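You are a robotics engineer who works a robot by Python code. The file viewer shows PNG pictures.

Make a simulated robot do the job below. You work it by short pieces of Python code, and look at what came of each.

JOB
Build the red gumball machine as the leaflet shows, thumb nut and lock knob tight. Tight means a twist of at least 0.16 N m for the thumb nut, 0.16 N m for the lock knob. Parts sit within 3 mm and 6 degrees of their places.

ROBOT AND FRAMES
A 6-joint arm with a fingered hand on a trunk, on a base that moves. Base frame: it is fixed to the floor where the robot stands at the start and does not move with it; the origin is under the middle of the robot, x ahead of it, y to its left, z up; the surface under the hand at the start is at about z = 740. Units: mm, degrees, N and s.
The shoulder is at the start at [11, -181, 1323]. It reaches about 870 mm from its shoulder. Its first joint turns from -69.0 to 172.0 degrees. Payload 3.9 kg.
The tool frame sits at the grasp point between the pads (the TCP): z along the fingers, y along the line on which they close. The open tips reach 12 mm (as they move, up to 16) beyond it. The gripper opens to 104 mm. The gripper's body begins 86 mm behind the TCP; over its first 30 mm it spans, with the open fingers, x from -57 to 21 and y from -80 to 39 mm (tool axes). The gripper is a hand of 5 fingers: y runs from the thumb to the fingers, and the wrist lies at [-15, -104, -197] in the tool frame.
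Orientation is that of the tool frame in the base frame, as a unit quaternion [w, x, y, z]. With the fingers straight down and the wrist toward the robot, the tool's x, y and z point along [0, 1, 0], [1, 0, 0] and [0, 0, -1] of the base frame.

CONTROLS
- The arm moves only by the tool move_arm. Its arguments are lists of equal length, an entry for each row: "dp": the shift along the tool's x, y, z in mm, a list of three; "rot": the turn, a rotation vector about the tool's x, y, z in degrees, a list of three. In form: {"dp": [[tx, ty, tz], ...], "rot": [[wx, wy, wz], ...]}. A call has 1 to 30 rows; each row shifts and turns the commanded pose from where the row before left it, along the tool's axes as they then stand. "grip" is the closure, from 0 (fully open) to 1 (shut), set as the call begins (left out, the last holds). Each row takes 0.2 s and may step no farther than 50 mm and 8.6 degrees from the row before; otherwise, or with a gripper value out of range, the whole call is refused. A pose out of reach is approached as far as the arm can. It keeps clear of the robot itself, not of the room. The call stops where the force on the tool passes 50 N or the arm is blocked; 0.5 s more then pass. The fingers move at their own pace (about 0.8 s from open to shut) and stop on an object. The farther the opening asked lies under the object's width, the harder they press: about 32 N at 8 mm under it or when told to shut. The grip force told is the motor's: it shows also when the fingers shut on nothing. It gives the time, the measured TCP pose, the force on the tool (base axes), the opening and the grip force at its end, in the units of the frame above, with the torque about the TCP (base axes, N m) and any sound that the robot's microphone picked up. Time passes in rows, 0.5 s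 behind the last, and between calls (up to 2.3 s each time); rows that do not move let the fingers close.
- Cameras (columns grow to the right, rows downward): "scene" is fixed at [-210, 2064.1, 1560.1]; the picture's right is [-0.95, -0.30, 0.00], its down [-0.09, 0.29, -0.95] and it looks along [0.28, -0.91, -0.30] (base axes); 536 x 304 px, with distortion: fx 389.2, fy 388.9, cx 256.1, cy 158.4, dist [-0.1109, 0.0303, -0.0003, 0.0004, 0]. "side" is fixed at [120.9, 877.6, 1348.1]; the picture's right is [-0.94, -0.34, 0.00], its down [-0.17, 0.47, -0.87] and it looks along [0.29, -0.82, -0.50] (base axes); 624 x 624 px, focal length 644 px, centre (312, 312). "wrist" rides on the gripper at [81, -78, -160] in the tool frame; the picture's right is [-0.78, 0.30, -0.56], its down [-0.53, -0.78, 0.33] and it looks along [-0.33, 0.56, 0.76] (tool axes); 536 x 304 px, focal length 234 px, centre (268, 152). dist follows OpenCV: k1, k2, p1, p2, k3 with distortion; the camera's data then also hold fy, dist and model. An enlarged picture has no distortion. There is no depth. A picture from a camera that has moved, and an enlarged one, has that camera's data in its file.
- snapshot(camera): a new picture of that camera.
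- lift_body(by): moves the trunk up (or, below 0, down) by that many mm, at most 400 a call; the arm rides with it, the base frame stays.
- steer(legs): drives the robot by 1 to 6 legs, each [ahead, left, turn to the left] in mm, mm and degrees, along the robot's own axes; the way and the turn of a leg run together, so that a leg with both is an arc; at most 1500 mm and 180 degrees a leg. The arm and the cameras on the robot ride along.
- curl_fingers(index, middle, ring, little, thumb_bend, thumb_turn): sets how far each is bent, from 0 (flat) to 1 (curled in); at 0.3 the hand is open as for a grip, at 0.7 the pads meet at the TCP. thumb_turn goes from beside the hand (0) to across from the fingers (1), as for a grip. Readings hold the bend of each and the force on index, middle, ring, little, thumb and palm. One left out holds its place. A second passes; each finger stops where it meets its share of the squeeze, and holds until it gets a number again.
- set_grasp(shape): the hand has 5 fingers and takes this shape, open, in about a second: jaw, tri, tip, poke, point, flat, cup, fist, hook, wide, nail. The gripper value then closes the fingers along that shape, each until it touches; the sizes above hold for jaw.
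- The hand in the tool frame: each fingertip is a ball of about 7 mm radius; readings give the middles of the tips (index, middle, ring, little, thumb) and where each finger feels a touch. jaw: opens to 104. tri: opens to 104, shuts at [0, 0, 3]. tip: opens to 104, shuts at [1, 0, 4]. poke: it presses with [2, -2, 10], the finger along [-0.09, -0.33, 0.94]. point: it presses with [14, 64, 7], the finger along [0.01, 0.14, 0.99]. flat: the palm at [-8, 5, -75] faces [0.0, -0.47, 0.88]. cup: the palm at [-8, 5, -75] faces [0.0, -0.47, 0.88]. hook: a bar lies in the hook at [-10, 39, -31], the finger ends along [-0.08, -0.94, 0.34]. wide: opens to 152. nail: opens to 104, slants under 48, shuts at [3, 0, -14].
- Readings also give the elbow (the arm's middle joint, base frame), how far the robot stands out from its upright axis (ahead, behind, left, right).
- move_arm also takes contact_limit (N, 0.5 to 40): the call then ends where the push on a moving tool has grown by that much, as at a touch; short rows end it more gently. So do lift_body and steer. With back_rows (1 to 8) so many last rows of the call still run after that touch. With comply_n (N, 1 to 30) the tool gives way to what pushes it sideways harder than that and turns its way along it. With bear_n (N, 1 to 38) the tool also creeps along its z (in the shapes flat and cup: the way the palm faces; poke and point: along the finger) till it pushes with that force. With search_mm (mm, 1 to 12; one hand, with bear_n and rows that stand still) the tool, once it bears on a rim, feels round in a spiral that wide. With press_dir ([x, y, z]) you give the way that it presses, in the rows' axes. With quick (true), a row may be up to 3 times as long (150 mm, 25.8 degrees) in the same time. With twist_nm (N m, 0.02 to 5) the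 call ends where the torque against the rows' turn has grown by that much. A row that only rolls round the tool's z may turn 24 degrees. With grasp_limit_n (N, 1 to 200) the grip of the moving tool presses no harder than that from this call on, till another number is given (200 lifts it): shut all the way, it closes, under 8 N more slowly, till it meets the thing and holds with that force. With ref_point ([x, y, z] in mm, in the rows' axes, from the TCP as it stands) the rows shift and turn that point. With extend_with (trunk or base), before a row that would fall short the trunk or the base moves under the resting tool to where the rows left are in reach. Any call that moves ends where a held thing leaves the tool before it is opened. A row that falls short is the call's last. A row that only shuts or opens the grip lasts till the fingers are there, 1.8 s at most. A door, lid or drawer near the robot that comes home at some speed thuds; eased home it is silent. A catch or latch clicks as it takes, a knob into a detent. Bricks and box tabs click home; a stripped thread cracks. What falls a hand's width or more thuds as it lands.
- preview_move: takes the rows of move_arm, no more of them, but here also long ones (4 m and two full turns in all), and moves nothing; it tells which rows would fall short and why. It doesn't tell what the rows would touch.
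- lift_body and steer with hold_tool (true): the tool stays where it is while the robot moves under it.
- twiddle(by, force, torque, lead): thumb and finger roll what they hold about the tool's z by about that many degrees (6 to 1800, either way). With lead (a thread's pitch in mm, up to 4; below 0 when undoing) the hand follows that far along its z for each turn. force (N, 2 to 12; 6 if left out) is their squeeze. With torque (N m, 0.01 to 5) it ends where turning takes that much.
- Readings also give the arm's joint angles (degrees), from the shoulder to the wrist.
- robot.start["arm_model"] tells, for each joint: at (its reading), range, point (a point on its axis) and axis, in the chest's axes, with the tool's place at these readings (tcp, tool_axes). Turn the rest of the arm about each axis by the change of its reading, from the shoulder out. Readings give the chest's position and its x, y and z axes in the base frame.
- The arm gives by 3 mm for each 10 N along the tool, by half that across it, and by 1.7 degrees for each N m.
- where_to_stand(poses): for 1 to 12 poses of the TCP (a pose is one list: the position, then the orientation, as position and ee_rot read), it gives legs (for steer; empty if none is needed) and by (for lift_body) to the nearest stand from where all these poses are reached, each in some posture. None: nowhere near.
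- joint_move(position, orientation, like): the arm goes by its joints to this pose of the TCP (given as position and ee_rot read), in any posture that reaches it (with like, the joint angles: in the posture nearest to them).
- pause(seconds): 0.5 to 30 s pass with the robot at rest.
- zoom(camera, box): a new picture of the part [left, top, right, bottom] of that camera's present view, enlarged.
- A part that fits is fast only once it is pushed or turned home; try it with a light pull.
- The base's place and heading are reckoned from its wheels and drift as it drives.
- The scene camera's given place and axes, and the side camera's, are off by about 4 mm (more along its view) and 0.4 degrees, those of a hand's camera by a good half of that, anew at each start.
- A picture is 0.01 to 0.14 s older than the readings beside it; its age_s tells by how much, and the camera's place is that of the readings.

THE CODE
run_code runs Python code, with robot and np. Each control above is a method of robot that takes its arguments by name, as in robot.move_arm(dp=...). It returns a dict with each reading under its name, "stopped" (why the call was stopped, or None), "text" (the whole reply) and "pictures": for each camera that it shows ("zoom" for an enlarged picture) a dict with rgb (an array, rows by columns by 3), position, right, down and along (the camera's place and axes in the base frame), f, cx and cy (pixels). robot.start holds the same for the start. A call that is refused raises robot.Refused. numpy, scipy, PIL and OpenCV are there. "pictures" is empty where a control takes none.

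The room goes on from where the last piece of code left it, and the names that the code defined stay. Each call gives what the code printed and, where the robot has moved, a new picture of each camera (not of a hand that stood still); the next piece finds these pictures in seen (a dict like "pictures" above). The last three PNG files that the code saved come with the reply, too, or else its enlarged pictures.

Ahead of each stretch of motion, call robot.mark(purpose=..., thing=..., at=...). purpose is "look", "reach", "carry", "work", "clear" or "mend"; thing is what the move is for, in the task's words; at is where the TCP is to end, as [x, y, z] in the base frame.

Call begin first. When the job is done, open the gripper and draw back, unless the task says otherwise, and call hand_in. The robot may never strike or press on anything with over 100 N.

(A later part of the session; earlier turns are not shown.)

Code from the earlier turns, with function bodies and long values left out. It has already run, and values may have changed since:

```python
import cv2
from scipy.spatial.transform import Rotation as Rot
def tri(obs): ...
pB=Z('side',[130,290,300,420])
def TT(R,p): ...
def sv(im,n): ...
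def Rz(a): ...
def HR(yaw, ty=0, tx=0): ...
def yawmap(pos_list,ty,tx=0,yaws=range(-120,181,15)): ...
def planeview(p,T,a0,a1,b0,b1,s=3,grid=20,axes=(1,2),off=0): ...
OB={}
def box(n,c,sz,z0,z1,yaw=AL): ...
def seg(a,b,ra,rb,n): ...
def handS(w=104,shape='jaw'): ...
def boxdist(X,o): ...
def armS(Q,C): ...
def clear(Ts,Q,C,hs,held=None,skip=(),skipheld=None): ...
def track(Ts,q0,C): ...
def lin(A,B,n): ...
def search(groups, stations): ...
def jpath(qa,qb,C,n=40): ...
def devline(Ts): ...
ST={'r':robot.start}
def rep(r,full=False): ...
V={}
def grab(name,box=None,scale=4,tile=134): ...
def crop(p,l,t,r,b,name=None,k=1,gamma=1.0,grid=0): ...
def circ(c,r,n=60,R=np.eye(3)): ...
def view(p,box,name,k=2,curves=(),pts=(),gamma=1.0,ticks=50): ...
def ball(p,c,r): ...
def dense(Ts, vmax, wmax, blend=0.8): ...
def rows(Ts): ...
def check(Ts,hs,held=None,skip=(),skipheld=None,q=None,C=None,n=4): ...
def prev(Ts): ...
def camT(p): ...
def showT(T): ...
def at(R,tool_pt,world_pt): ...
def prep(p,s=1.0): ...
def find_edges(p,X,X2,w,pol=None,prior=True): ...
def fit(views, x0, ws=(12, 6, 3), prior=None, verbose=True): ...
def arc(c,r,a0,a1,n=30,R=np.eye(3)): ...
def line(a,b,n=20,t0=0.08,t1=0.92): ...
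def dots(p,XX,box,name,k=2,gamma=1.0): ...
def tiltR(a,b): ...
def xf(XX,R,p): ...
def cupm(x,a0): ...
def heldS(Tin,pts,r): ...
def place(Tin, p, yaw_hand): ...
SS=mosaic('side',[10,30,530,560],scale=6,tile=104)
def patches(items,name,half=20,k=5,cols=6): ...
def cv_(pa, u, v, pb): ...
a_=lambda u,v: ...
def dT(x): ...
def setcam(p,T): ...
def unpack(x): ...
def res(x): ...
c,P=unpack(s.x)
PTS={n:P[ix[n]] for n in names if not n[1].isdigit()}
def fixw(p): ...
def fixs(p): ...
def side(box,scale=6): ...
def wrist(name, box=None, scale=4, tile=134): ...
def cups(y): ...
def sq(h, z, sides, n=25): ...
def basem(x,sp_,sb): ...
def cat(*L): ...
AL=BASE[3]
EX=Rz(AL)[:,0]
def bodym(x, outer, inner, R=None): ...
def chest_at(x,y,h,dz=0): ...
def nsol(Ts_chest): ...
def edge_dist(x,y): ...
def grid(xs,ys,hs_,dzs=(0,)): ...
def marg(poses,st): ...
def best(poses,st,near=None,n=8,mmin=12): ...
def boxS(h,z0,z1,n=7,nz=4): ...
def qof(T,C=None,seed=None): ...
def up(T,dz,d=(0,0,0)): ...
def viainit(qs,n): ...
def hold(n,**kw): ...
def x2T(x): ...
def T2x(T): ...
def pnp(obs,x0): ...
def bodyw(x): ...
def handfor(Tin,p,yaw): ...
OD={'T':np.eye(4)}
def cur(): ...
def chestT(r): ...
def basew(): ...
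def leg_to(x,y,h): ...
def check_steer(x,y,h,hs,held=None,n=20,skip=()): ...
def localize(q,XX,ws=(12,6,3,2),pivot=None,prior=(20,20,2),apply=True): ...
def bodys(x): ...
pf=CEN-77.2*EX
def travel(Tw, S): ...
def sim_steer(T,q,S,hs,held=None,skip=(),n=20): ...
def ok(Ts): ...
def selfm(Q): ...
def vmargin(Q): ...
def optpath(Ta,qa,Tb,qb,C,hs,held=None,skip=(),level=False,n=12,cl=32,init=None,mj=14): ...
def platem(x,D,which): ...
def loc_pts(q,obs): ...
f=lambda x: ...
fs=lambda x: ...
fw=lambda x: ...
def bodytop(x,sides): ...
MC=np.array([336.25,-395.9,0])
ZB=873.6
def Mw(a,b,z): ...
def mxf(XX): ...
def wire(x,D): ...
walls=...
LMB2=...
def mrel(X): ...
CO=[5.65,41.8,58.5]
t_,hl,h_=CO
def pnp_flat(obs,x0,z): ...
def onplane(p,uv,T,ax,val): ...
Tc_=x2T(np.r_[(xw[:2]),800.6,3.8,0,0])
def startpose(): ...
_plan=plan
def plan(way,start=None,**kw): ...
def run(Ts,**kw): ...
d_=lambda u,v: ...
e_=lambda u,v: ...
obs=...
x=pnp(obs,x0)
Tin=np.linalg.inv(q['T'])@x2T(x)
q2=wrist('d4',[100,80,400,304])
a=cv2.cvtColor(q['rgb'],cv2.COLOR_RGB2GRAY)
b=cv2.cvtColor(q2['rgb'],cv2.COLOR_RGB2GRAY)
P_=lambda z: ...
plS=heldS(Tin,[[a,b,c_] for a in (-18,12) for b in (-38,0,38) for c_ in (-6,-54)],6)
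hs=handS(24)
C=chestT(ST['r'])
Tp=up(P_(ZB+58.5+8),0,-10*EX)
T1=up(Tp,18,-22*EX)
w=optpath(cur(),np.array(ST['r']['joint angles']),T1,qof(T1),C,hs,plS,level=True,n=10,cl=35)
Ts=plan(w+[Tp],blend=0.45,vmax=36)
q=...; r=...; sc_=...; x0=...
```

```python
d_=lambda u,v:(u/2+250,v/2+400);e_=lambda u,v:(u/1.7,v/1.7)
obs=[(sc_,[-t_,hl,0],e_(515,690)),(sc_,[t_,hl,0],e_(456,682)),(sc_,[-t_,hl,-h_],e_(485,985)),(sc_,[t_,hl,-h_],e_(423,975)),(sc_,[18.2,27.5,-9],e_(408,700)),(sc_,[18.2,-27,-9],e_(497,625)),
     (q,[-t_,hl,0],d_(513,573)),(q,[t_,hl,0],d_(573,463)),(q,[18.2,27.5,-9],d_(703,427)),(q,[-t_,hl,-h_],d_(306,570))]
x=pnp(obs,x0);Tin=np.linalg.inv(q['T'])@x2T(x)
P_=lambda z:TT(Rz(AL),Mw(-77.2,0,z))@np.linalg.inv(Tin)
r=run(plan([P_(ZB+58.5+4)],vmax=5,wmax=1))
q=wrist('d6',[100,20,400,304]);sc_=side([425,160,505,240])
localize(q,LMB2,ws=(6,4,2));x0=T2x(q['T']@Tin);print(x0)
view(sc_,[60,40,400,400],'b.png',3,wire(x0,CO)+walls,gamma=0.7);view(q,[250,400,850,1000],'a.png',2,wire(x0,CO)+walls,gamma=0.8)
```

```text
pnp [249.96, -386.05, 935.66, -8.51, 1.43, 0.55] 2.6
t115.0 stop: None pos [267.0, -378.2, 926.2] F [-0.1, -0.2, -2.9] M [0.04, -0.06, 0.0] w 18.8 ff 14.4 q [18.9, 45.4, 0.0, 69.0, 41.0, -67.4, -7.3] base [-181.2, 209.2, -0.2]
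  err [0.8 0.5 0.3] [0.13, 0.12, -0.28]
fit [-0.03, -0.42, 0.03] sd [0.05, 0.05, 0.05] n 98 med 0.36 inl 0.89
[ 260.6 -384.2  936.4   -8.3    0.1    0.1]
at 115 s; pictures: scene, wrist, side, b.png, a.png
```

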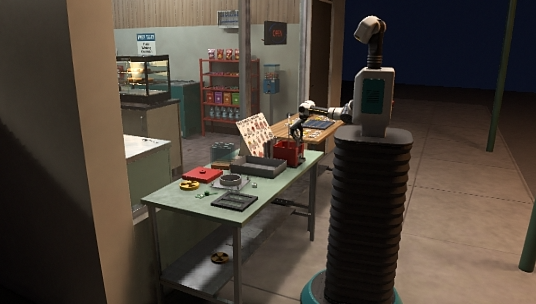

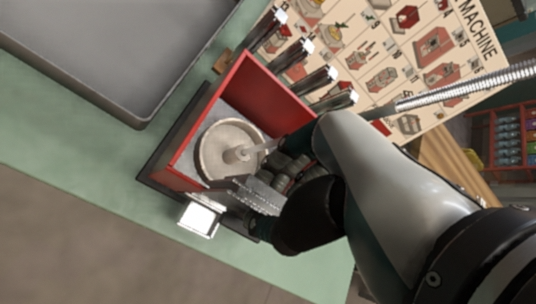

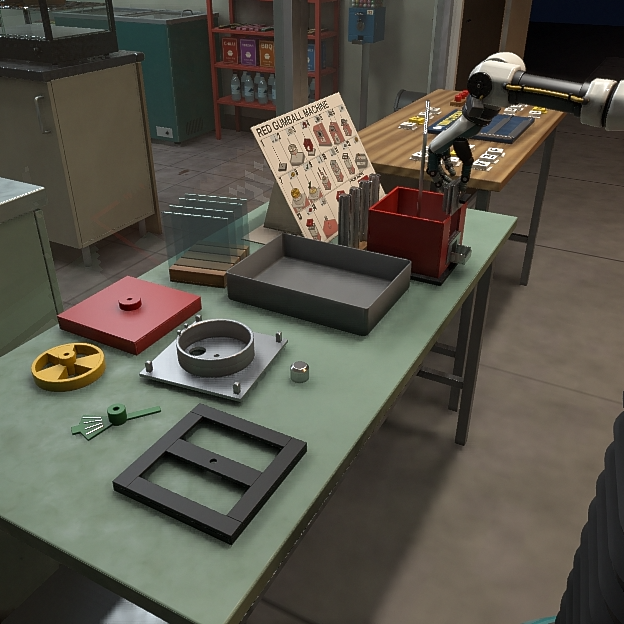

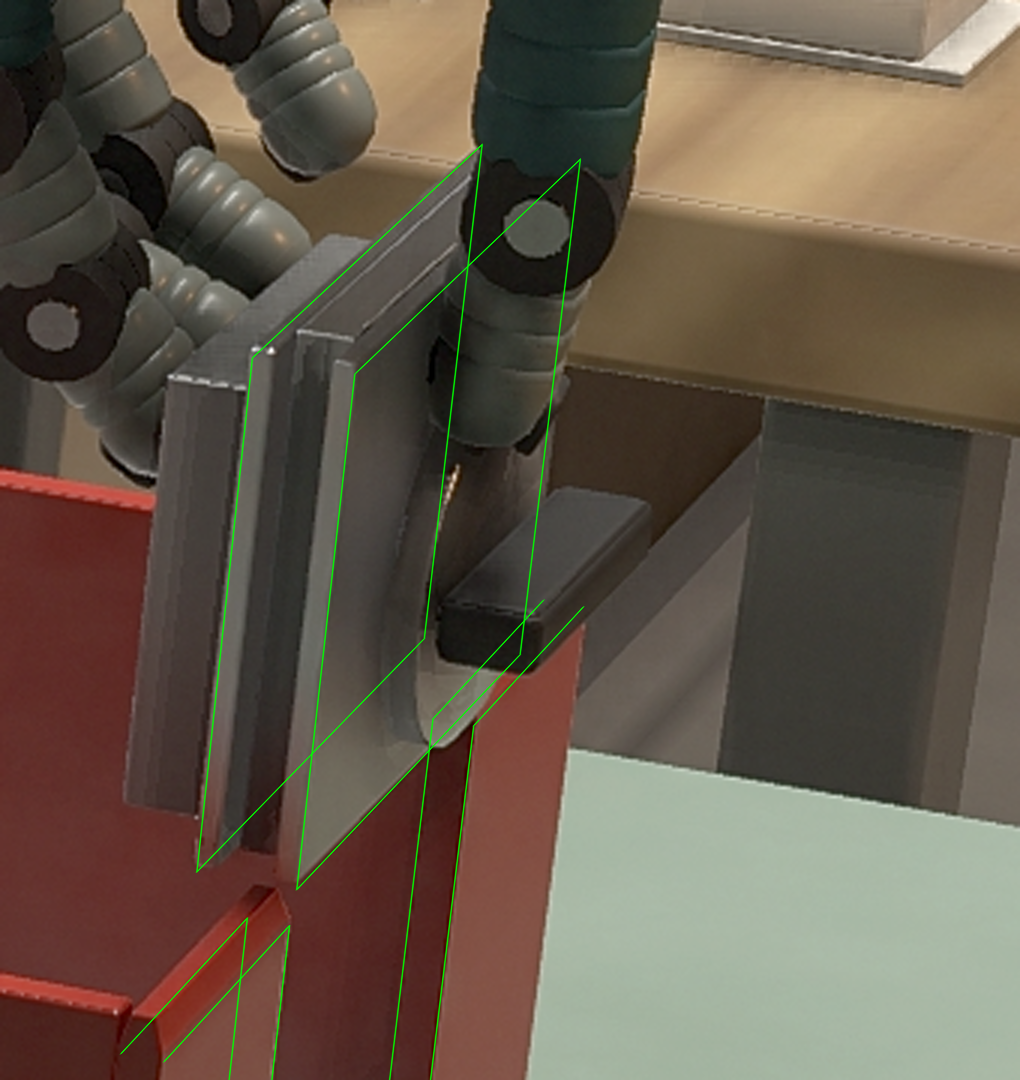

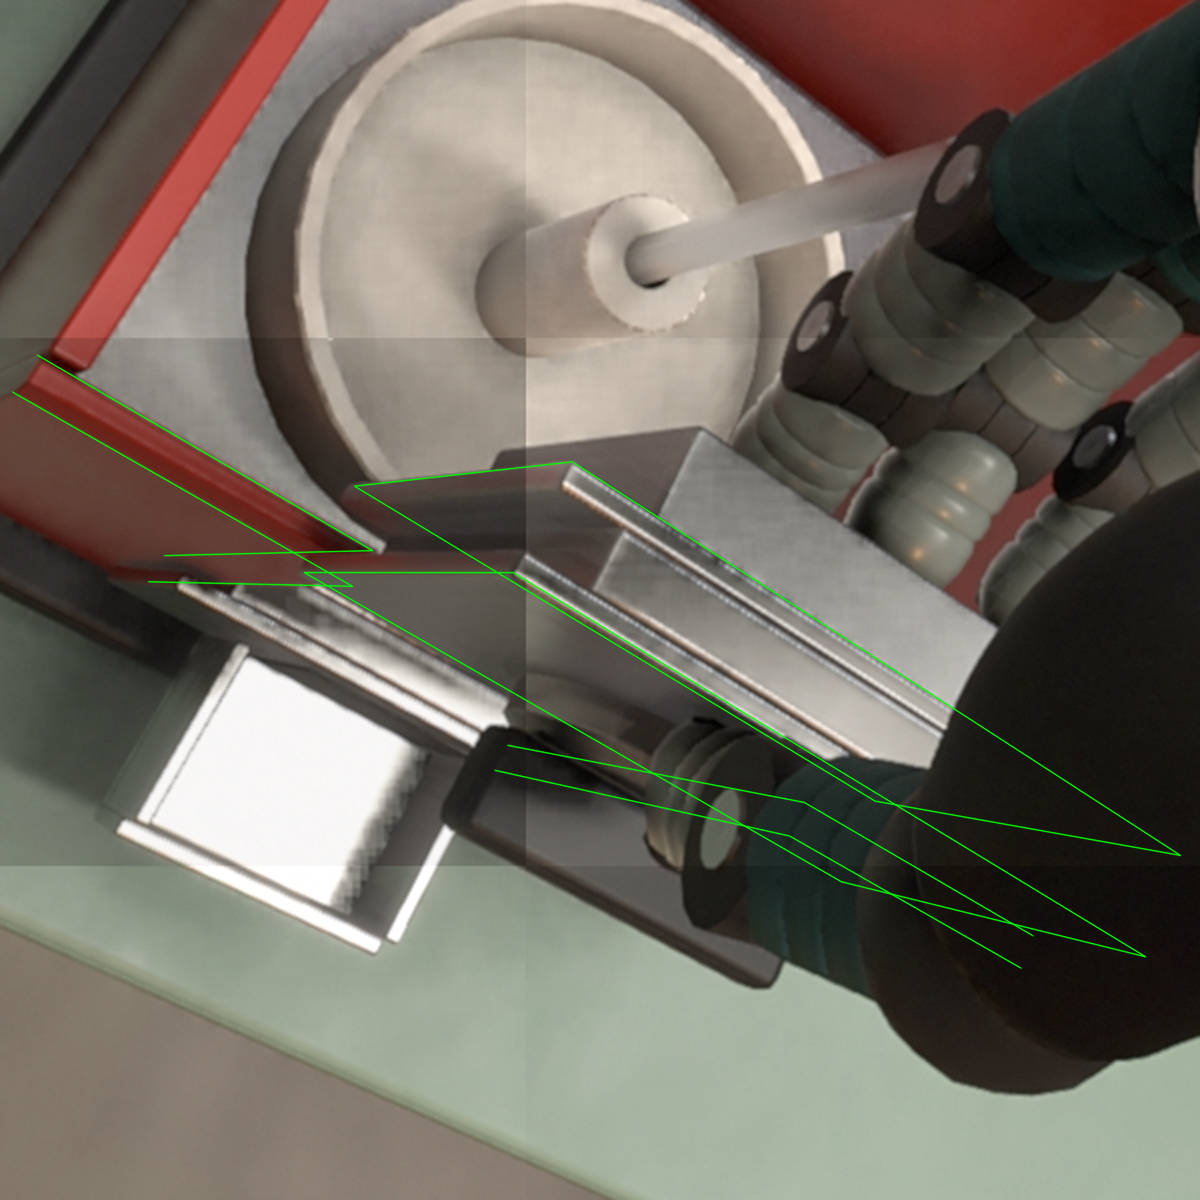

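```python
Ts=plan([P_(ZB+58.5+1)],vmax=1.6,wmax=0.7);Ts+=plan([P_(ZB-5)],vmax=4.5,start=Ts[-1],ease=False)[1:]
r=run(Ts,contact_limit=6);print(r['finger forces'])
sc_=side([415,170,495,290]);x0=T2x(cur()@Tin);print(x0,mrel(x0))
view(sc_,[0,0,480,720],'b.png',1.7,wire(x0,CO),gamma=0.7)
```

```text
t119.7 stop: stopped in row 19: the force on the tool changed by as much as was asked; the commanded pose now lies on the row's line, as far along as the tool got pos [267.1, -379.8, 864.1] F [0.1, -0.3, 1.0] M [-0.03, -0.04, 0.06] w 18.4 ff 13.9 q [22.3, 39.9, 0.0, 56.0, 38.6, -58.7, -15.1] base [-181.2, 209.2, -0.2]
  err [ 1.  -1.   5.4] [-0.11, -0.19, 0.25]
[9.0, 3.6, 1.0, 0.0, 14.5, 0.0]
[ 260.8 -386.3  874.    -7.7   -0.1   -0.2] [-76.1  -0.9 874. ]
at 120 s; pictures: scene, wrist, side, b.png
```

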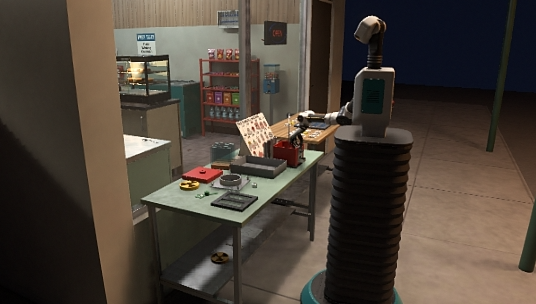

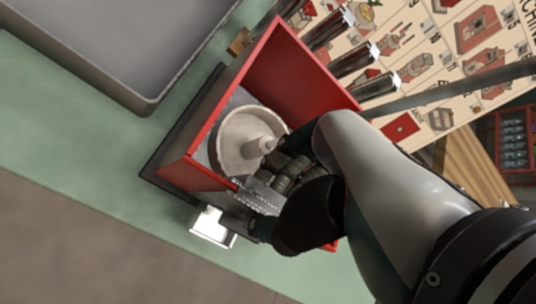

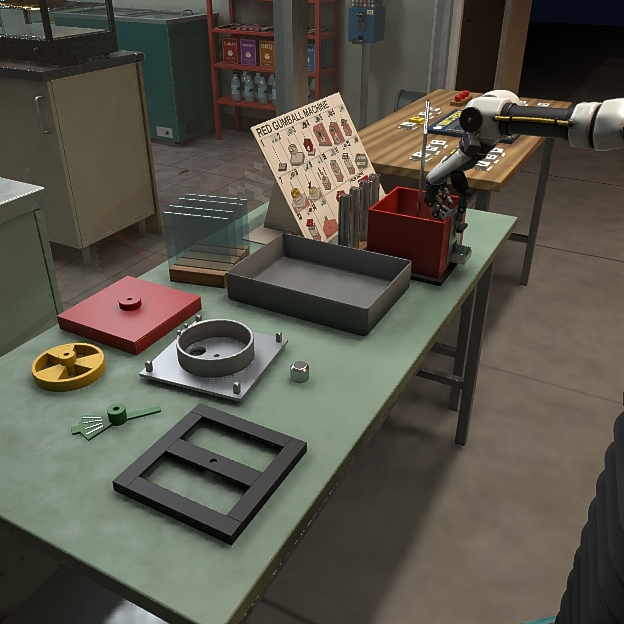

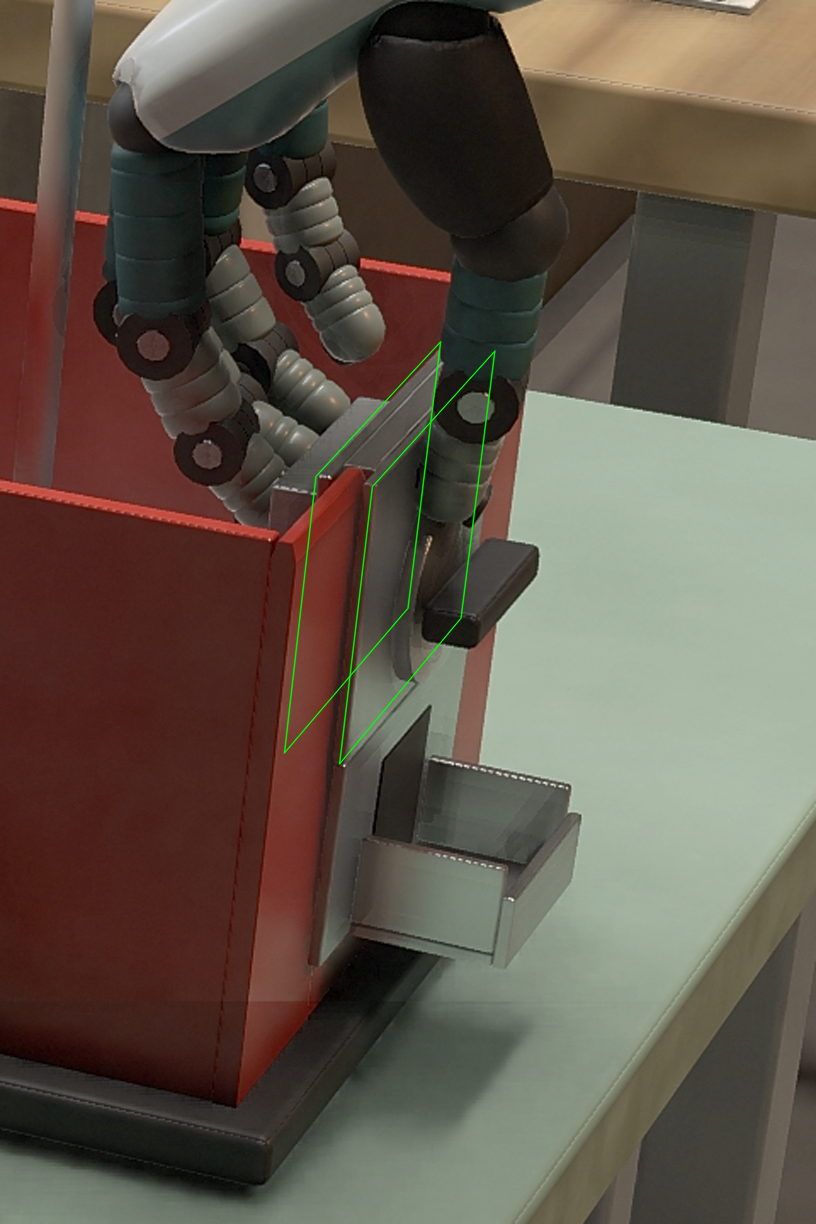

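```python
HP=[90,62,58,33,4.7]
def hopm(x,D,plate=(),ro=(),ri=(),base=(),floor=(),hole=True):
    hp,r1,r0,hr,rh=D
    L=[sq(hp,0,plate)]+[arc([0,0,hr],r1,a,b,int((b-a)/4)) for a,b in ro]+[arc([0,0,hr],r0,a,b,int((b-a)/4)) for a,b in ri]+[arc([0,0,0],r1,a,b,int((b-a)/4)) for a,b in base]+[arc([0,0,0],r0,a,b,int((b-a)/4)) for a,b in floor]
    if hole:L.append(arc([0,0,0],rh,0,360,20))
    return xf(cat(*L),tiltR(x[4],x[5])@Rz(x[3]),x[:3])
X_=lambda x:np.r_[x[:4],0,0]
vw=[(V['d1'],lambda x:hopm(X_(x),x[4:],[('R',(-80,80)),('L',(-80,60))],[(-70,80)],[(110,250)],[(130,230)],[(-60,60)])),
    (V['c1'],lambda x:hopm(X_(x),x[4:],[('L',(-80,80)),('R',(-30,60))],[(-90,60)],[(90,230)],[(90,190)],[(-70,30)])),
    (c['side'],lambda x:hopm(X_(x),x[4:],[('R',(-80,-20)),('B',(20,80))],[(-150,-40)],[(40,200)],[(60,170)],[(-110,-30)]))]
x=fit(vw,np.r_[561.3,96.4,755,-1.5,HP],ws=(6,3,2));HOP=X_(x);HP=list(x[4:])
dots(V['d1'],vw[0][1](x)[0],[480,40,1150,660],'a.png',1.7)
for n,(u,v),(u2,v2) in [('pegNL',(391,417),(653,463)),('pegFL',(68,339),(685,164)),('pegNR',(546,230),None or (0,0))][:2]:
    X,e=tri([(c['side'],*cv_(pB,u,v,SS)),(V['c1'],u2/0.9,v2/0.9)]);print(n,(np.linalg.inv(x2T(HOP))@np.r_[X,1])[:3],np.round(e,1).tolist())
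st=grid(range(-200,81,40),range(-40,441,40),range(-50,71,10));print(len(st))
b=np.r_[basew(),0]
for ps_ in (60,75,88.5,105):
    print(ps_);Th=TT(HR(ps_,25),[561.3,96.4,781]);best([Th,up(Th,110)],st,near=b,mmin=16,n=4)
    best([TT(HR(ps_-186.5,25),[MC[0],MC[1],z]) for z in (1135,1020,903)],st,n=4)
```

```text
fit [560.6, 97.17, 755.58, -1.63, 89.62, 61.49, 57.12, 31.77, 4.77] sd [0.08, 0.07, 0.09, 0.08, 0.07, 0.08, 0.07, 0.13, 0.09] n 505 med 0.73 inl 0.78
pegNL [-76.4  75.9  15.9] [[-1.8, -1.0], [-0.1, 1.4]]
pegFL [78.4 77.3 17.1] [[-2.6, -3.2], [-0.9, 2.6]]
1014
60
[((0, 160, 30, 0), 20), ((0, 160, 40, 0), 34), ((0, 120, 30, 0), 21), ((0, 120, 40, 0), 37)]
[((-40, 200, -30, 0), 19), ((0, 240, -30, 0), 19), ((40, 360, -10, 0), 19), ((-40, 160, -30, 0), 16)]
75
[((0, 120, 50, 0), 27), ((0, 160, 50, 0), 21), ((0, 80, 50, 0), 31), ((0, 200, 50, 0), 16)]
[((0, 320, -20, 0), 26), ((0, 360, -10, 0), 25), ((-80, 320, 0, 0), 25), ((0, 280, -30, 0), 24)]
88.5
[((0, 80, 60, 0), 20), ((-200, 200, 0, 0), -99), ((-160, 200, 0, 0), -99), ((-200, 240, 0, 0), -99)]
[((-40, 320, -10, 0), 31), ((0, 320, -20, 0), 30), ((0, 280, -30, 0), 30), ((-120, 280, 0, 0), 29)]
105
[((-200, 200, 0, 0), -99), ((-160, 200, 0, 0), -99), ((-200, 240, 0, 0), -99), ((-160, 240, 0, 0), -99)]
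[((-80, 280, -10, 0), 35), ((0, 320, -20, 0), 33), ((-40, 280, -20, 0), 33), ((0, 280, -30, 0), 33)]
at 120 s; pictures: a.png
```

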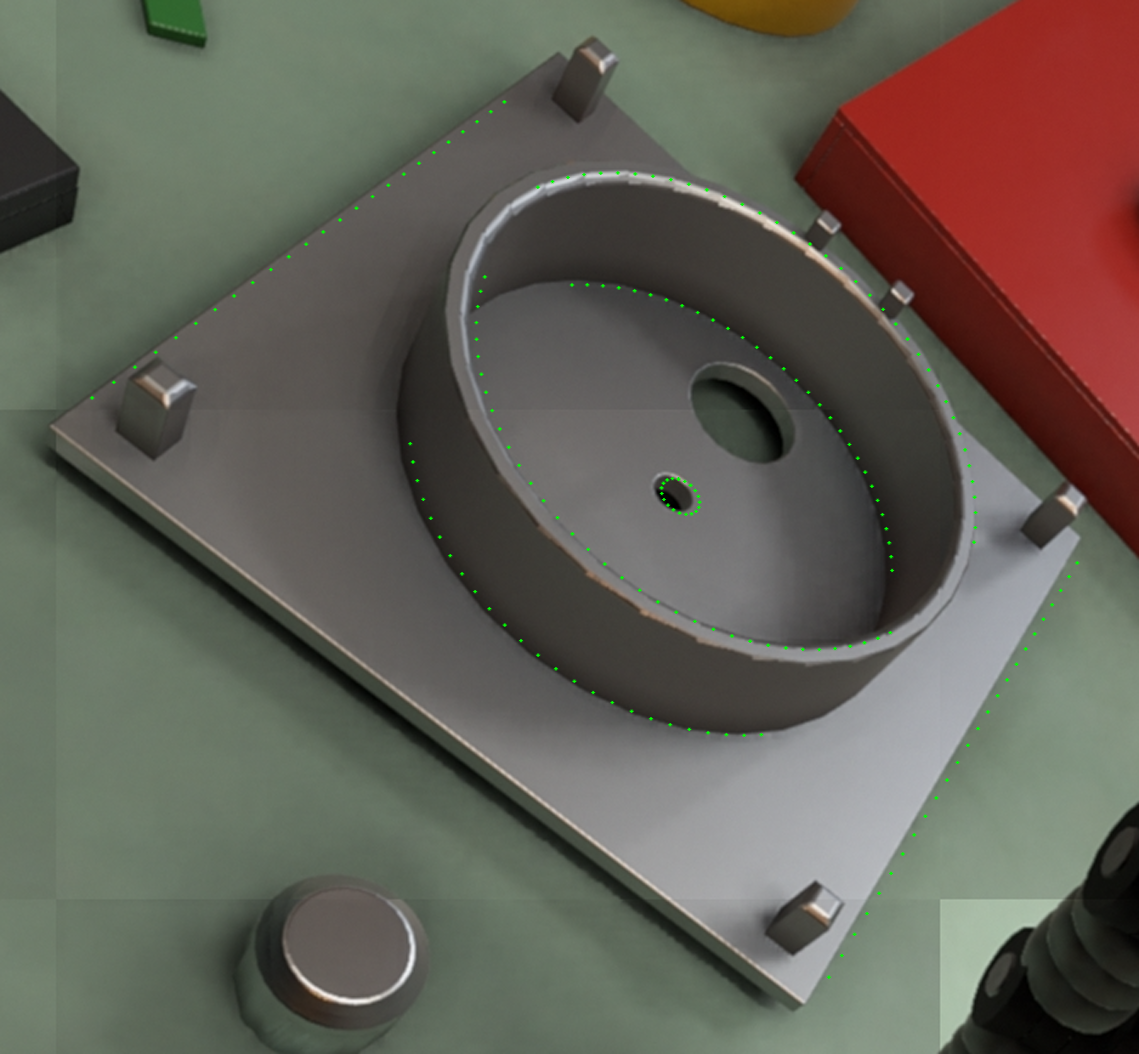

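```python
def joint_search(picks,places,xs,ys,hp,hq,dzp=(0,),n=6):
    out=[]
    for lab,(pk_,pl_) in zip(picks,zip(picks.values(),places.values())):
        sp_=grid(xs,ys,hp,dzp);sq_=grid(xs,ys,hq);mp=marg(pk_,sp_);mq=marg(pl_,sq_)
        for xy in {s[:2] for s in sp_}:
            a=max([(m,s) for m,s in zip(mp,sp_) if s[:2]==xy]);b_=max([(m,s) for m,s in zip(mq,sq_) if s[:2]==xy])
            out.append((round(min(a[0],b_[0])),lab,a[1],round(a[0]),b_[1],round(b_[0])))
    for o in sorted(out,key=lambda o:-o[0])[:n]: print(o)
pk={ps_:[TT(HR(ps_,25),[561.3,96.4,z]) for z in (781,890)] for ps_ in (60,68,76)}
pl={ps_:[TT(HR(ps_-186.5,25),[MC[0],MC[1],z]) for z in (1135,1020,903)] for ps_ in (60,68,76)}
joint_search(pk,pl,range(-40,41,20),range(100,281,30),range(30,66,5),range(-45,-14,5))
```

```text
(23, 68, (20, 250, 40, 0), 23, (20, 250, -35, 0), 24)
(22, 60, (20, 250, 35, 0), 29, (20, 250, -35, 0), 22)
(21, 60, (20, 280, 35, 0), 24, (20, 280, -30, 0), 21)
(21, 68, (20, 220, 40, 0), 27, (20, 220, -35, 0), 21)
(21, 76, (20, 220, 45, 0), 21, (20, 220, -35, 0), 23)
(20, 60, (0, 220, 40, 0), 26, (0, 220, -35, 0), 20)
at 120 s; pictures: none, as the robot has not moved
```

```python
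box('coinfront',Mw(-90,0,0),(26,84),815,874,yaw=AL);box('chutetray',Mw(-97,0,0),(36,46),770,795,yaw=AL)
S3=(20,245,40);PS=67
Th=TT(HR(PS,25),[560.6,97.2,781]);hs=handS(36);C=chestT(ST['r'])
T=cur();T1=up(T,38,-4*EX);T2=TT(HR(AL,0,0),T[:3,3]+[0,0,70]-30*EX)
Tt=travel(up(Th,125),S3);showT(Tt);print(qof(Tt))
w=optpath(T2,qof(T2),Tt,qof(Tt),C,hs,n=10,cl=40)
Ts=plan([T1,T2]+w,blend=0.4);Q=check(Ts,hs,skip=('wallF','coinfront'));print(Q[:,1].round());lg=sim_steer(Tt,Q[-1],S3,hs,n=40);print(ok(Ts))
```

```text
[138.23, -253.49, 906.0] [-81.91, -134.69, -18.16]
[-13.7  67.    0.   81.5 114.9 -60.3 -45.7]
rows 9 ikerr 0.0 margin 49 maxstep 14 min|q6| 45 qend [-14.  67.  81. 115. -60. -46.] [(5.8, 'h:rod', 0), (33.1, 'h:wallR', 0), (49.4, 'h:wallL', 0), (53.4, 'h:cup', 0)]
[40. 42. 51. 61. 64. 67. 68. 68. 68. 67.]
steer [209.4 -33.6  39.6] clear (45.4, 'h:rod', 0.33) edge 274
True
at 120 s; pictures: scene, wrist, side
```

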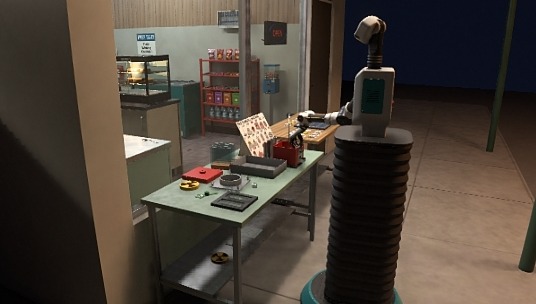

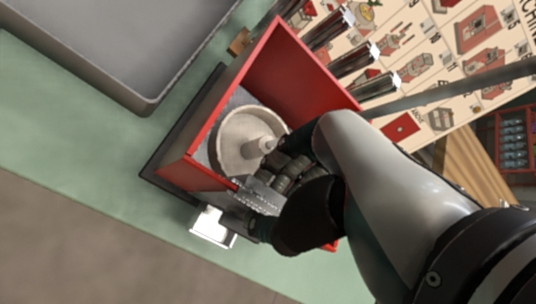

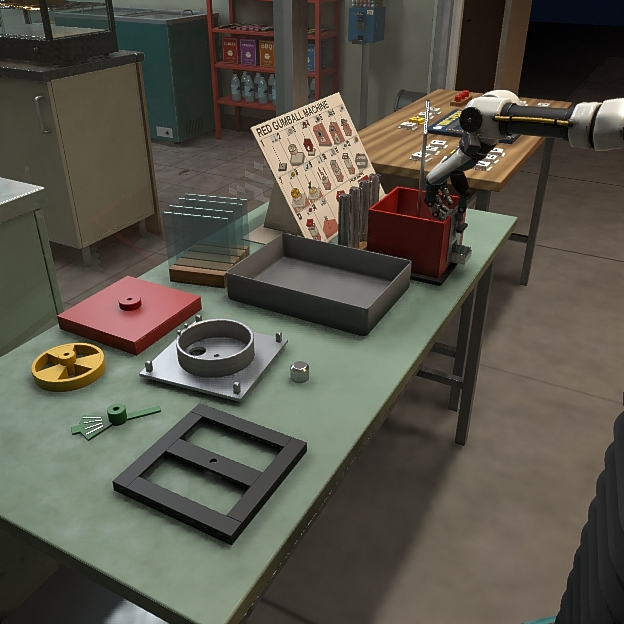

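```python
robot.mark(purpose='clear',thing='coin plate',at=T2[:3,3].tolist())
r=hold(1,grip=0.66)
robot.mark(purpose='reach',thing='hopper deck',at=Th[:3,3].tolist())
r=run(plan([up(T,36),T2]+w,blend=0.4))
r=rep(robot.steer(legs=[check_steer(*S3,hs)]))
r=rep(robot.set_grasp(shape='wide'));print(r['fingertips'])
q=wrist('h1');crop(q,0,0,1500,1216,'a.png',0.9)
sc_=side([360,170,490,300]);crop(sc_,0,0,780,780,'b.png',1.2,gamma=0.8)
```

```text
t120.9 stop: None pos [266.4, -381.0, 862.3] F [0.0, -0.6, -0.7] M [0.01, -0.01, -0.02] w 34.4 ff 0.2 q [22.2, 39.9, 0.0, 56.0, 38.6, -58.7, -15.1] base [-181.2, 209.2, -0.2]
t123.2 stop: None pos [135.5, -253.6, 904.5] F [0.3, -0.5, 0.2] M [-0.02, -0.01, -0.01] w 34.4 ff 0.1 q [-14.2, 67.2, 0.0, 82.1, 114.9, -59.5, -45.6] base [-181.2, 209.2, -0.2]
  err [-0.5 -0.9 -1.5] [-0.15, -0.27, -0.02]
steer [209.4 -33.6  39.6] clear (46.4, 'h:rod', np.float64(0.32)) edge 274
t125.9 stop: None pos [571.2, 117.7, 906.3] F [0.3, -0.4, 0.3] M [-0.03, 0.01, 0.02] w 34.4 ff 0.1 q [-14.0, 67.0, 0.0, 82.0, 114.7, -59.8, -45.4] base [27.1, 254.1, 41.3]
t126.8 stop: None pos [570.9, 117.5, 906.4] F [0.2, -0.1, -0.1] M [-0.01, 0.0, 0.0] w 149.3 ff 0.1 q [-14.0, 67.0, 0.0, 82.0, 114.7, -59.8, -45.4] base [27.1, 254.1, 41.3]
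[[6.2, 81.8, -13.4], [-11.2, 80.0, -10.8], [-28.7, 79.2, -12.5], [-46.3, 72.2, -31.4], [-1.2, -81.9, -12.3]]
at 127 s; pictures: scene, wrist, side, a.png, b.png
```

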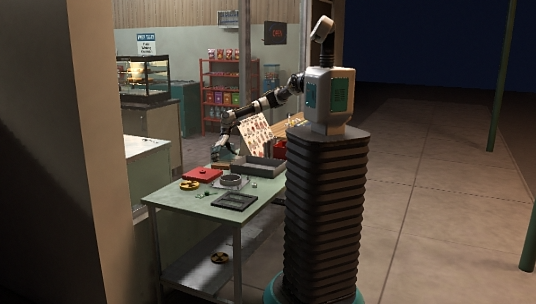

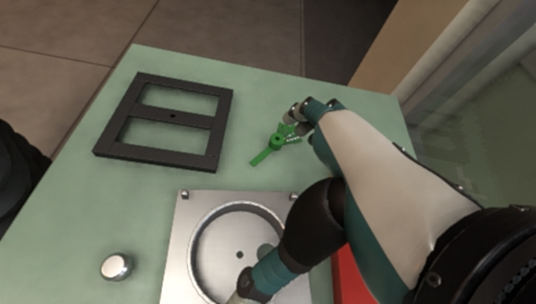

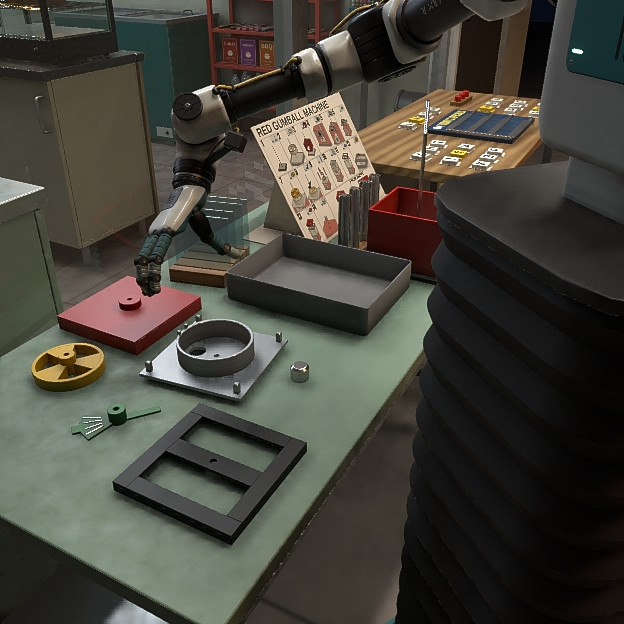

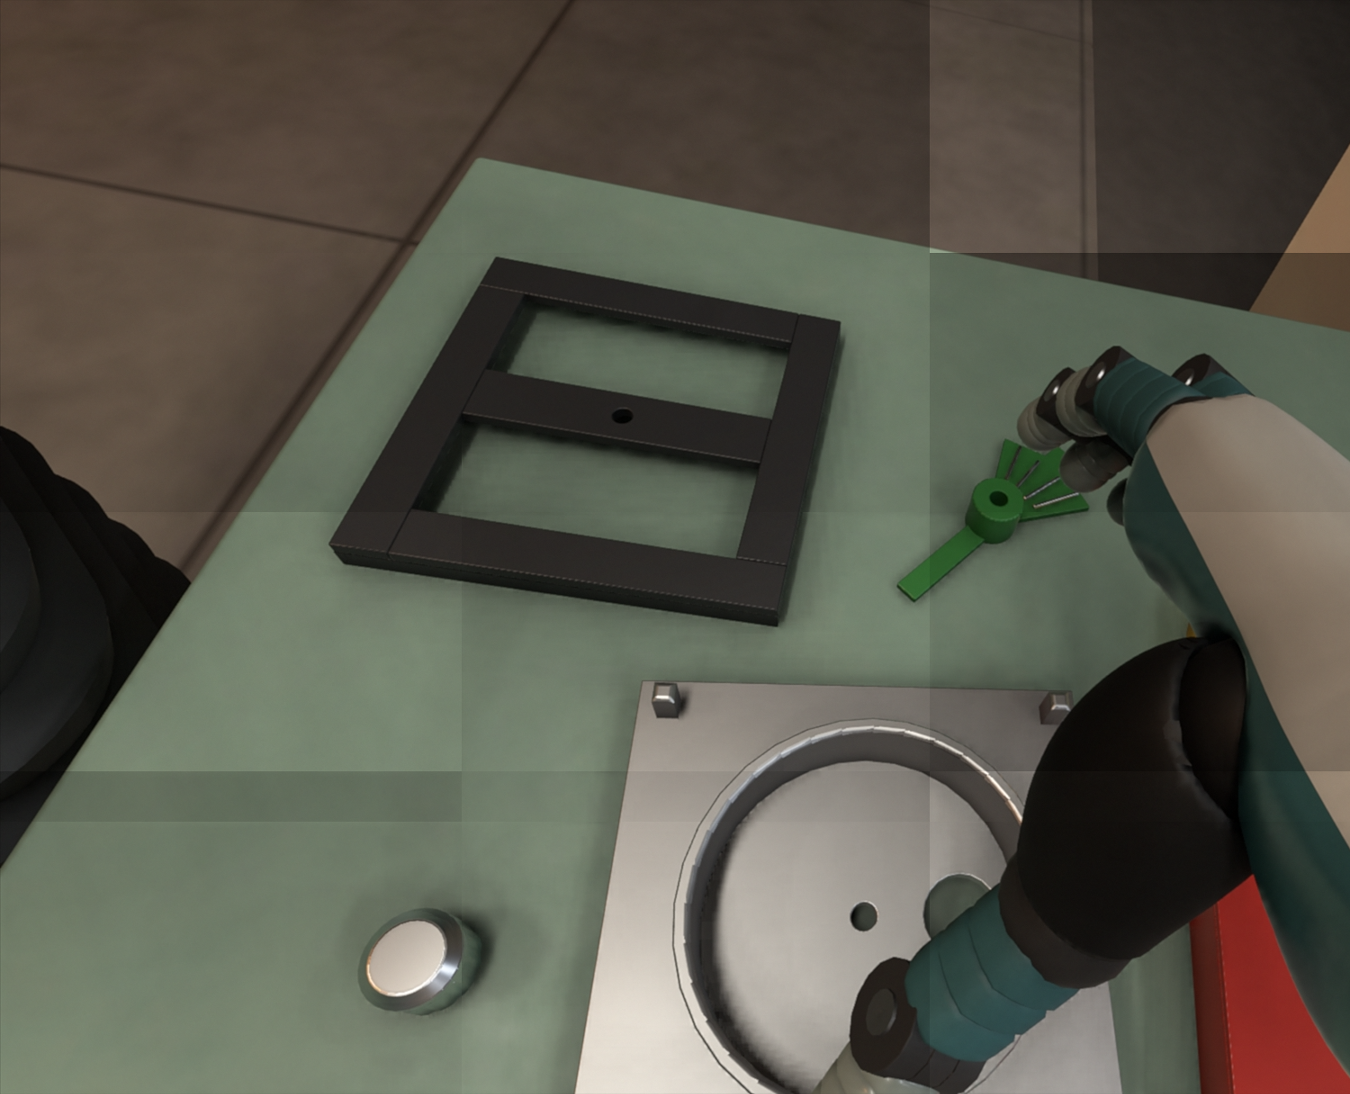

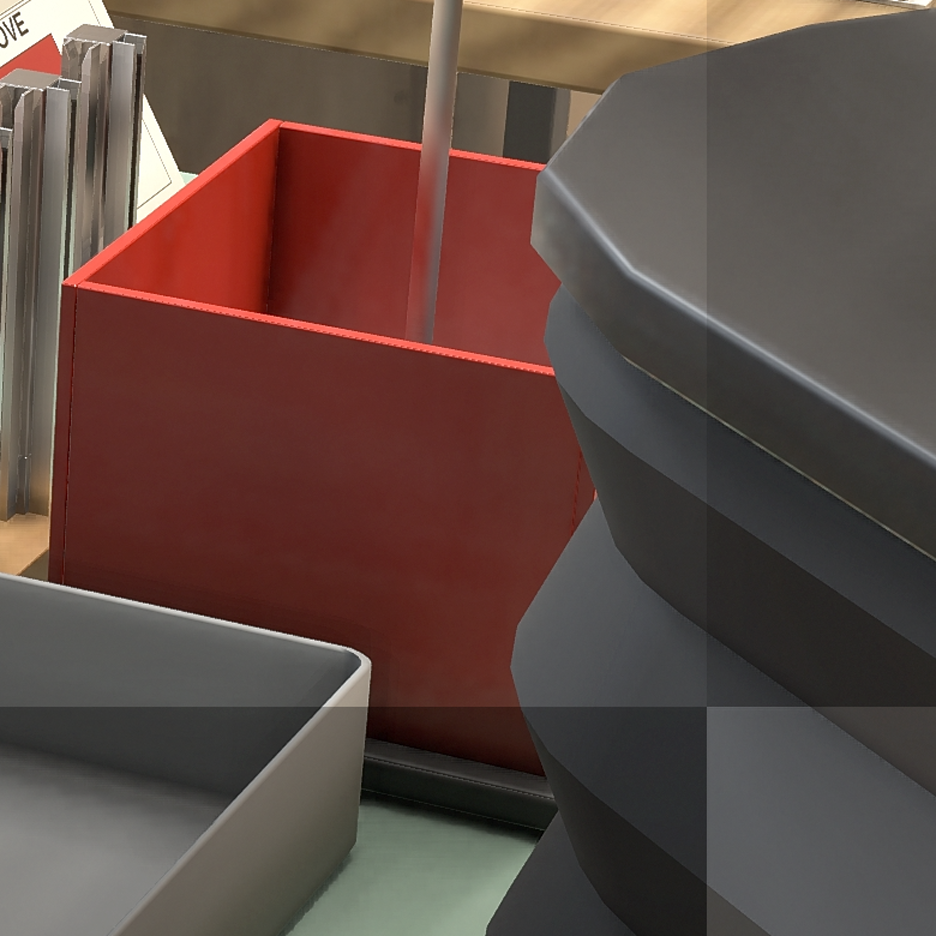

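```python
d_=lambda u,v:(u/0.9,v/0.9)
loc_pts(q,[(PTS[n],d_(*uv)) for n,uv in dict(hophole=(864,916),framehole=(622,415),brushhole=(998,498),frameNR=(331,544),frameNL=(496,257)).items()])
fh=lambda x:hopm(X_(x),x[4:],[('F',(-40,85)),('L',(-85,70))],[(60,215)],[],[],[(50,150)])
x=fit([(q,fh)],np.r_[HOP[:4],HP],ws=(8,4,2),prior=[5,5,.3,2,1,1,1,.3,1]);dots(q,fh(x)[0],[600,700,1300,1216],'a.png',1.6)
HOPw=X_(x);HPw=list(x[4:])
def handW(w=124):
    S=handS(w).copy();y=w/2+7;dz=np.interp(y,[58,68.5,82],[0,-6,-15.5])
    k=np.clip((S[:,2]+76)/80,0,1);S[:,2]+=dz*k*(np.abs(S[:,1])>28);return S
Rh=HR(PS,25);hx=Rz(PS)[:,1]
Th=TT(Rh,np.r_[HOPw[:2],775.3]+3*hx)
Ts=plan([up(Th,45),Th],vmax=30,blend=0.4);check(Ts,handW(150),skip=('ring',));print(ok(Ts))
```

```text
loc -0.57 [ 1.7 -3.6] res [[0.4, -0.9], [-0.2, 0.5], [0.2, -0.1], [-0.0, 0.1], [-0.5, 0.4]]
fit [561.68, 95.13, 755.59, -1.5, 89.36, 61.77, 57.51, 34.57, 4.8] sd [0.06, 0.07, 0.21, 0.06, 0.09, 0.13, 0.09, 0.44, 0.06] n 142 med 0.20 inl 0.99
rows 6 ikerr 0.0 margin 45 maxstep 9 min|q6| 60 qend [  4.  46.  51.  98. -70. -64.] [(14.8, 'h:hopper', 6), (29.8, 'h:table', 6), (51.0, 'h:brush', 6), (56.8, 'h:lid', 6)]
True
at 127 s; pictures: scene, wrist, side, a.png
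```

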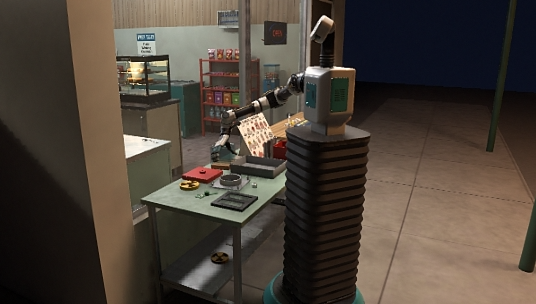

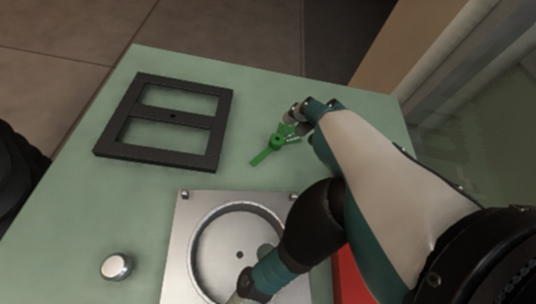

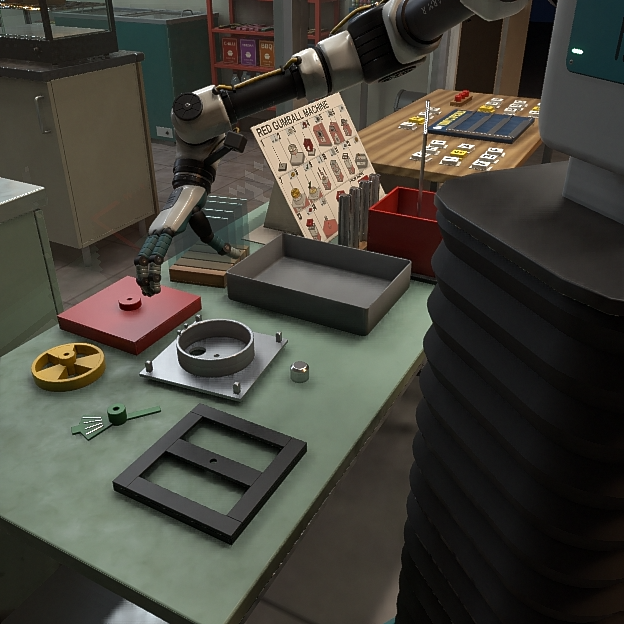

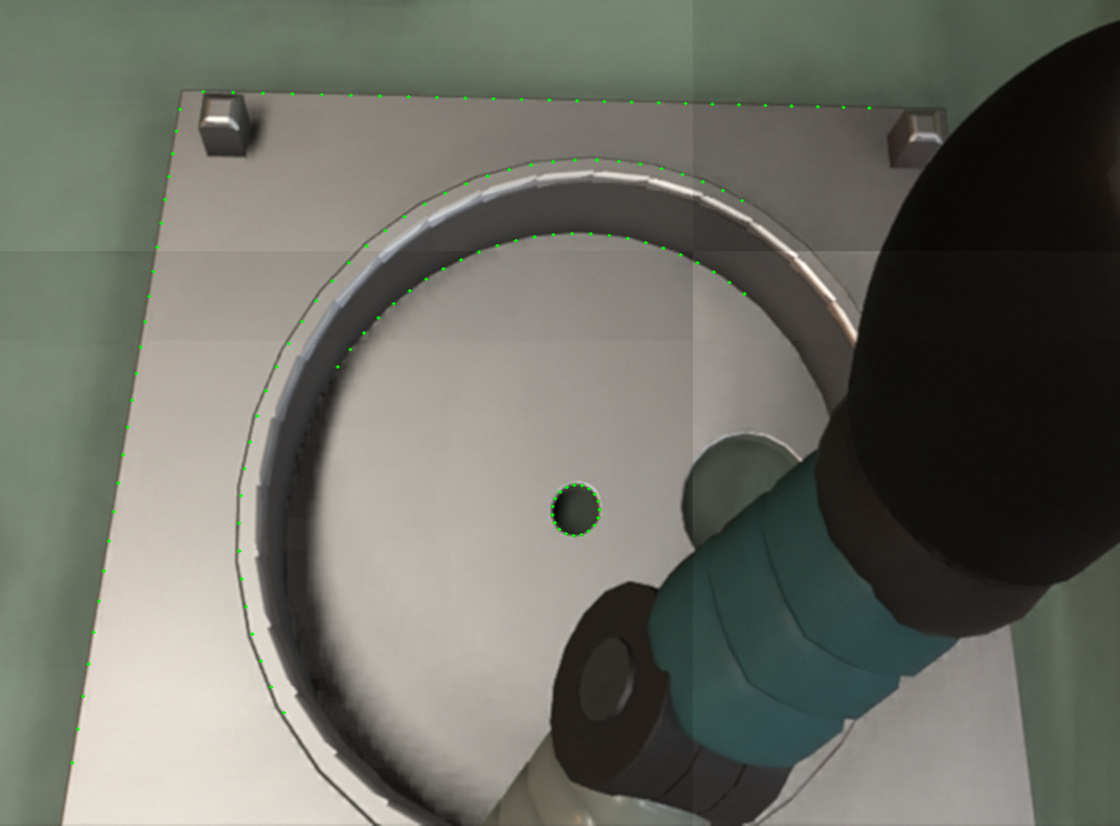

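```python
import inspect
print(np.round(cur(),2)); print(np.round(Th,2)); print(len(Ts))
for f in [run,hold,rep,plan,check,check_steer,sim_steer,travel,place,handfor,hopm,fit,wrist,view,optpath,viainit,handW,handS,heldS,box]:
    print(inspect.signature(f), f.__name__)
print(list(OB.keys()) if isinstance(OB,dict) else [o[0] for o in OB])
print(ST.keys())
```

```text
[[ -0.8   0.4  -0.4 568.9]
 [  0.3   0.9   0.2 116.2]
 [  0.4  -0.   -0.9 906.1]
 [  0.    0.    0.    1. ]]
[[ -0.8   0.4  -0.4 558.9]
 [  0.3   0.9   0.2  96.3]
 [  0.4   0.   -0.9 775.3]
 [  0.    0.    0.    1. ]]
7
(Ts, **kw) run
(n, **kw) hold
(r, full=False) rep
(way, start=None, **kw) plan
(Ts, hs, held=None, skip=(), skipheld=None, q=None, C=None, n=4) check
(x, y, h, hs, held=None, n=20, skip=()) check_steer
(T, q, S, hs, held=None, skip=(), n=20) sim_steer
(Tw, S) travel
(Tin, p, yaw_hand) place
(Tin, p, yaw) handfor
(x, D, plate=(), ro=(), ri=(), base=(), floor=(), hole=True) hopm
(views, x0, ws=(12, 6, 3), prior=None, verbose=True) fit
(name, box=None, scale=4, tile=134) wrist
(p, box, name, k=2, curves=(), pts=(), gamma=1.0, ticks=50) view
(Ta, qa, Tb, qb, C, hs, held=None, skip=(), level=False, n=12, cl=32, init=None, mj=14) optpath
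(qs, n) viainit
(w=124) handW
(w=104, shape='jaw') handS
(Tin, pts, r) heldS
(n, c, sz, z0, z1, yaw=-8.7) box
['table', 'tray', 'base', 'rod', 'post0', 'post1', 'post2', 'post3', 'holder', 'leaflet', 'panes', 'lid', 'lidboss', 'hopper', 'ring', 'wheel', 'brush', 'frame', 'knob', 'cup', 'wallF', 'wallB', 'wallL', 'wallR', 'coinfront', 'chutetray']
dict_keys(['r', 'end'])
at 127 s; pictures: none, as the robot has not moved
```

```python
robot.mark(purpose='reach',thing='hopper deck',at=[float(v) for v in Th[:3,3]])
r=run(Ts)
print(np.round(cur(),2))
print(r['text'][:1500] if isinstance(r,dict) else r)
q=wrist('h_at')
sv(q,'h_at.png') if False else None
view(q,(0,0,q['rgb'].shape[1],q['rgb'].shape[0]),'h_at.png',k=0.6)
```

```text
t128.5 stop: None pos [560.0, 94.2, 773.4] F [0.5, -0.5, 0.0] M [0.02, 0.0, -0.04] w 151.2 ff 0.2 q [5.6, 45.4, 0.0, 48.3, 97.2, -71.0, -66.1] base [27.1, 254.1, 41.3]
  err [ 0.2 -2.7 -2.2] [0.18, 0.08, 0.26]
[[ -0.8   0.4  -0.4 559.1]
 [  0.3   0.9   0.2  93.6]
 [  0.4   0.   -0.9 773.1]
 [  0.    0.    0.    1. ]]
time_s: 128.5
position: [560.0, 94.2, 773.4]
ee_rot: [-0.213, 0.192, 0.957, 0.044]
force: [0.5, -0.5, 0.0]
moment: [0.02, 0.0, -0.04]
width: 151.2
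finger_force: 0.2
shape: wide
bend: [0.14, 0.16, 0.13, 0.0, 0.0, 1.0]
finger forces: [0.1, 0.1, 0.0, 0.0, 0.0, 0.0]
fingertips: [[5.6, 82.0, -13.6], [-10.7, 82.9, -12.6], [-28.0, 83.7, -16.9], [-45.4, 76.8, -37.9], [0.4, -84.0, -15.1]]
joint angles: [5.6, 45.4, 0.0, 48.3, 97.2, -71.0, -66.1]
elbow: [348.2, -21.6, 1122.5]
joints allow a turn about the tool's z of: [170.0, -10.0]
trunk travel left (down, up): [-454.0, 3.0]
robot x, y, heading: [27.1, 254.1, 41.3]
stands out: [403.0, 295.0, 288.0, 664.0]
chest position: [4.9, 229.3, 1352.3]
chest axes: [[0.7499, 0.6615, -0.0001], [-0.6615, 0.7499, 0.002], [0.0014, -0.0015, 1.0]]
at 129 s; pictures: scene, wrist, side, h_at.png
```

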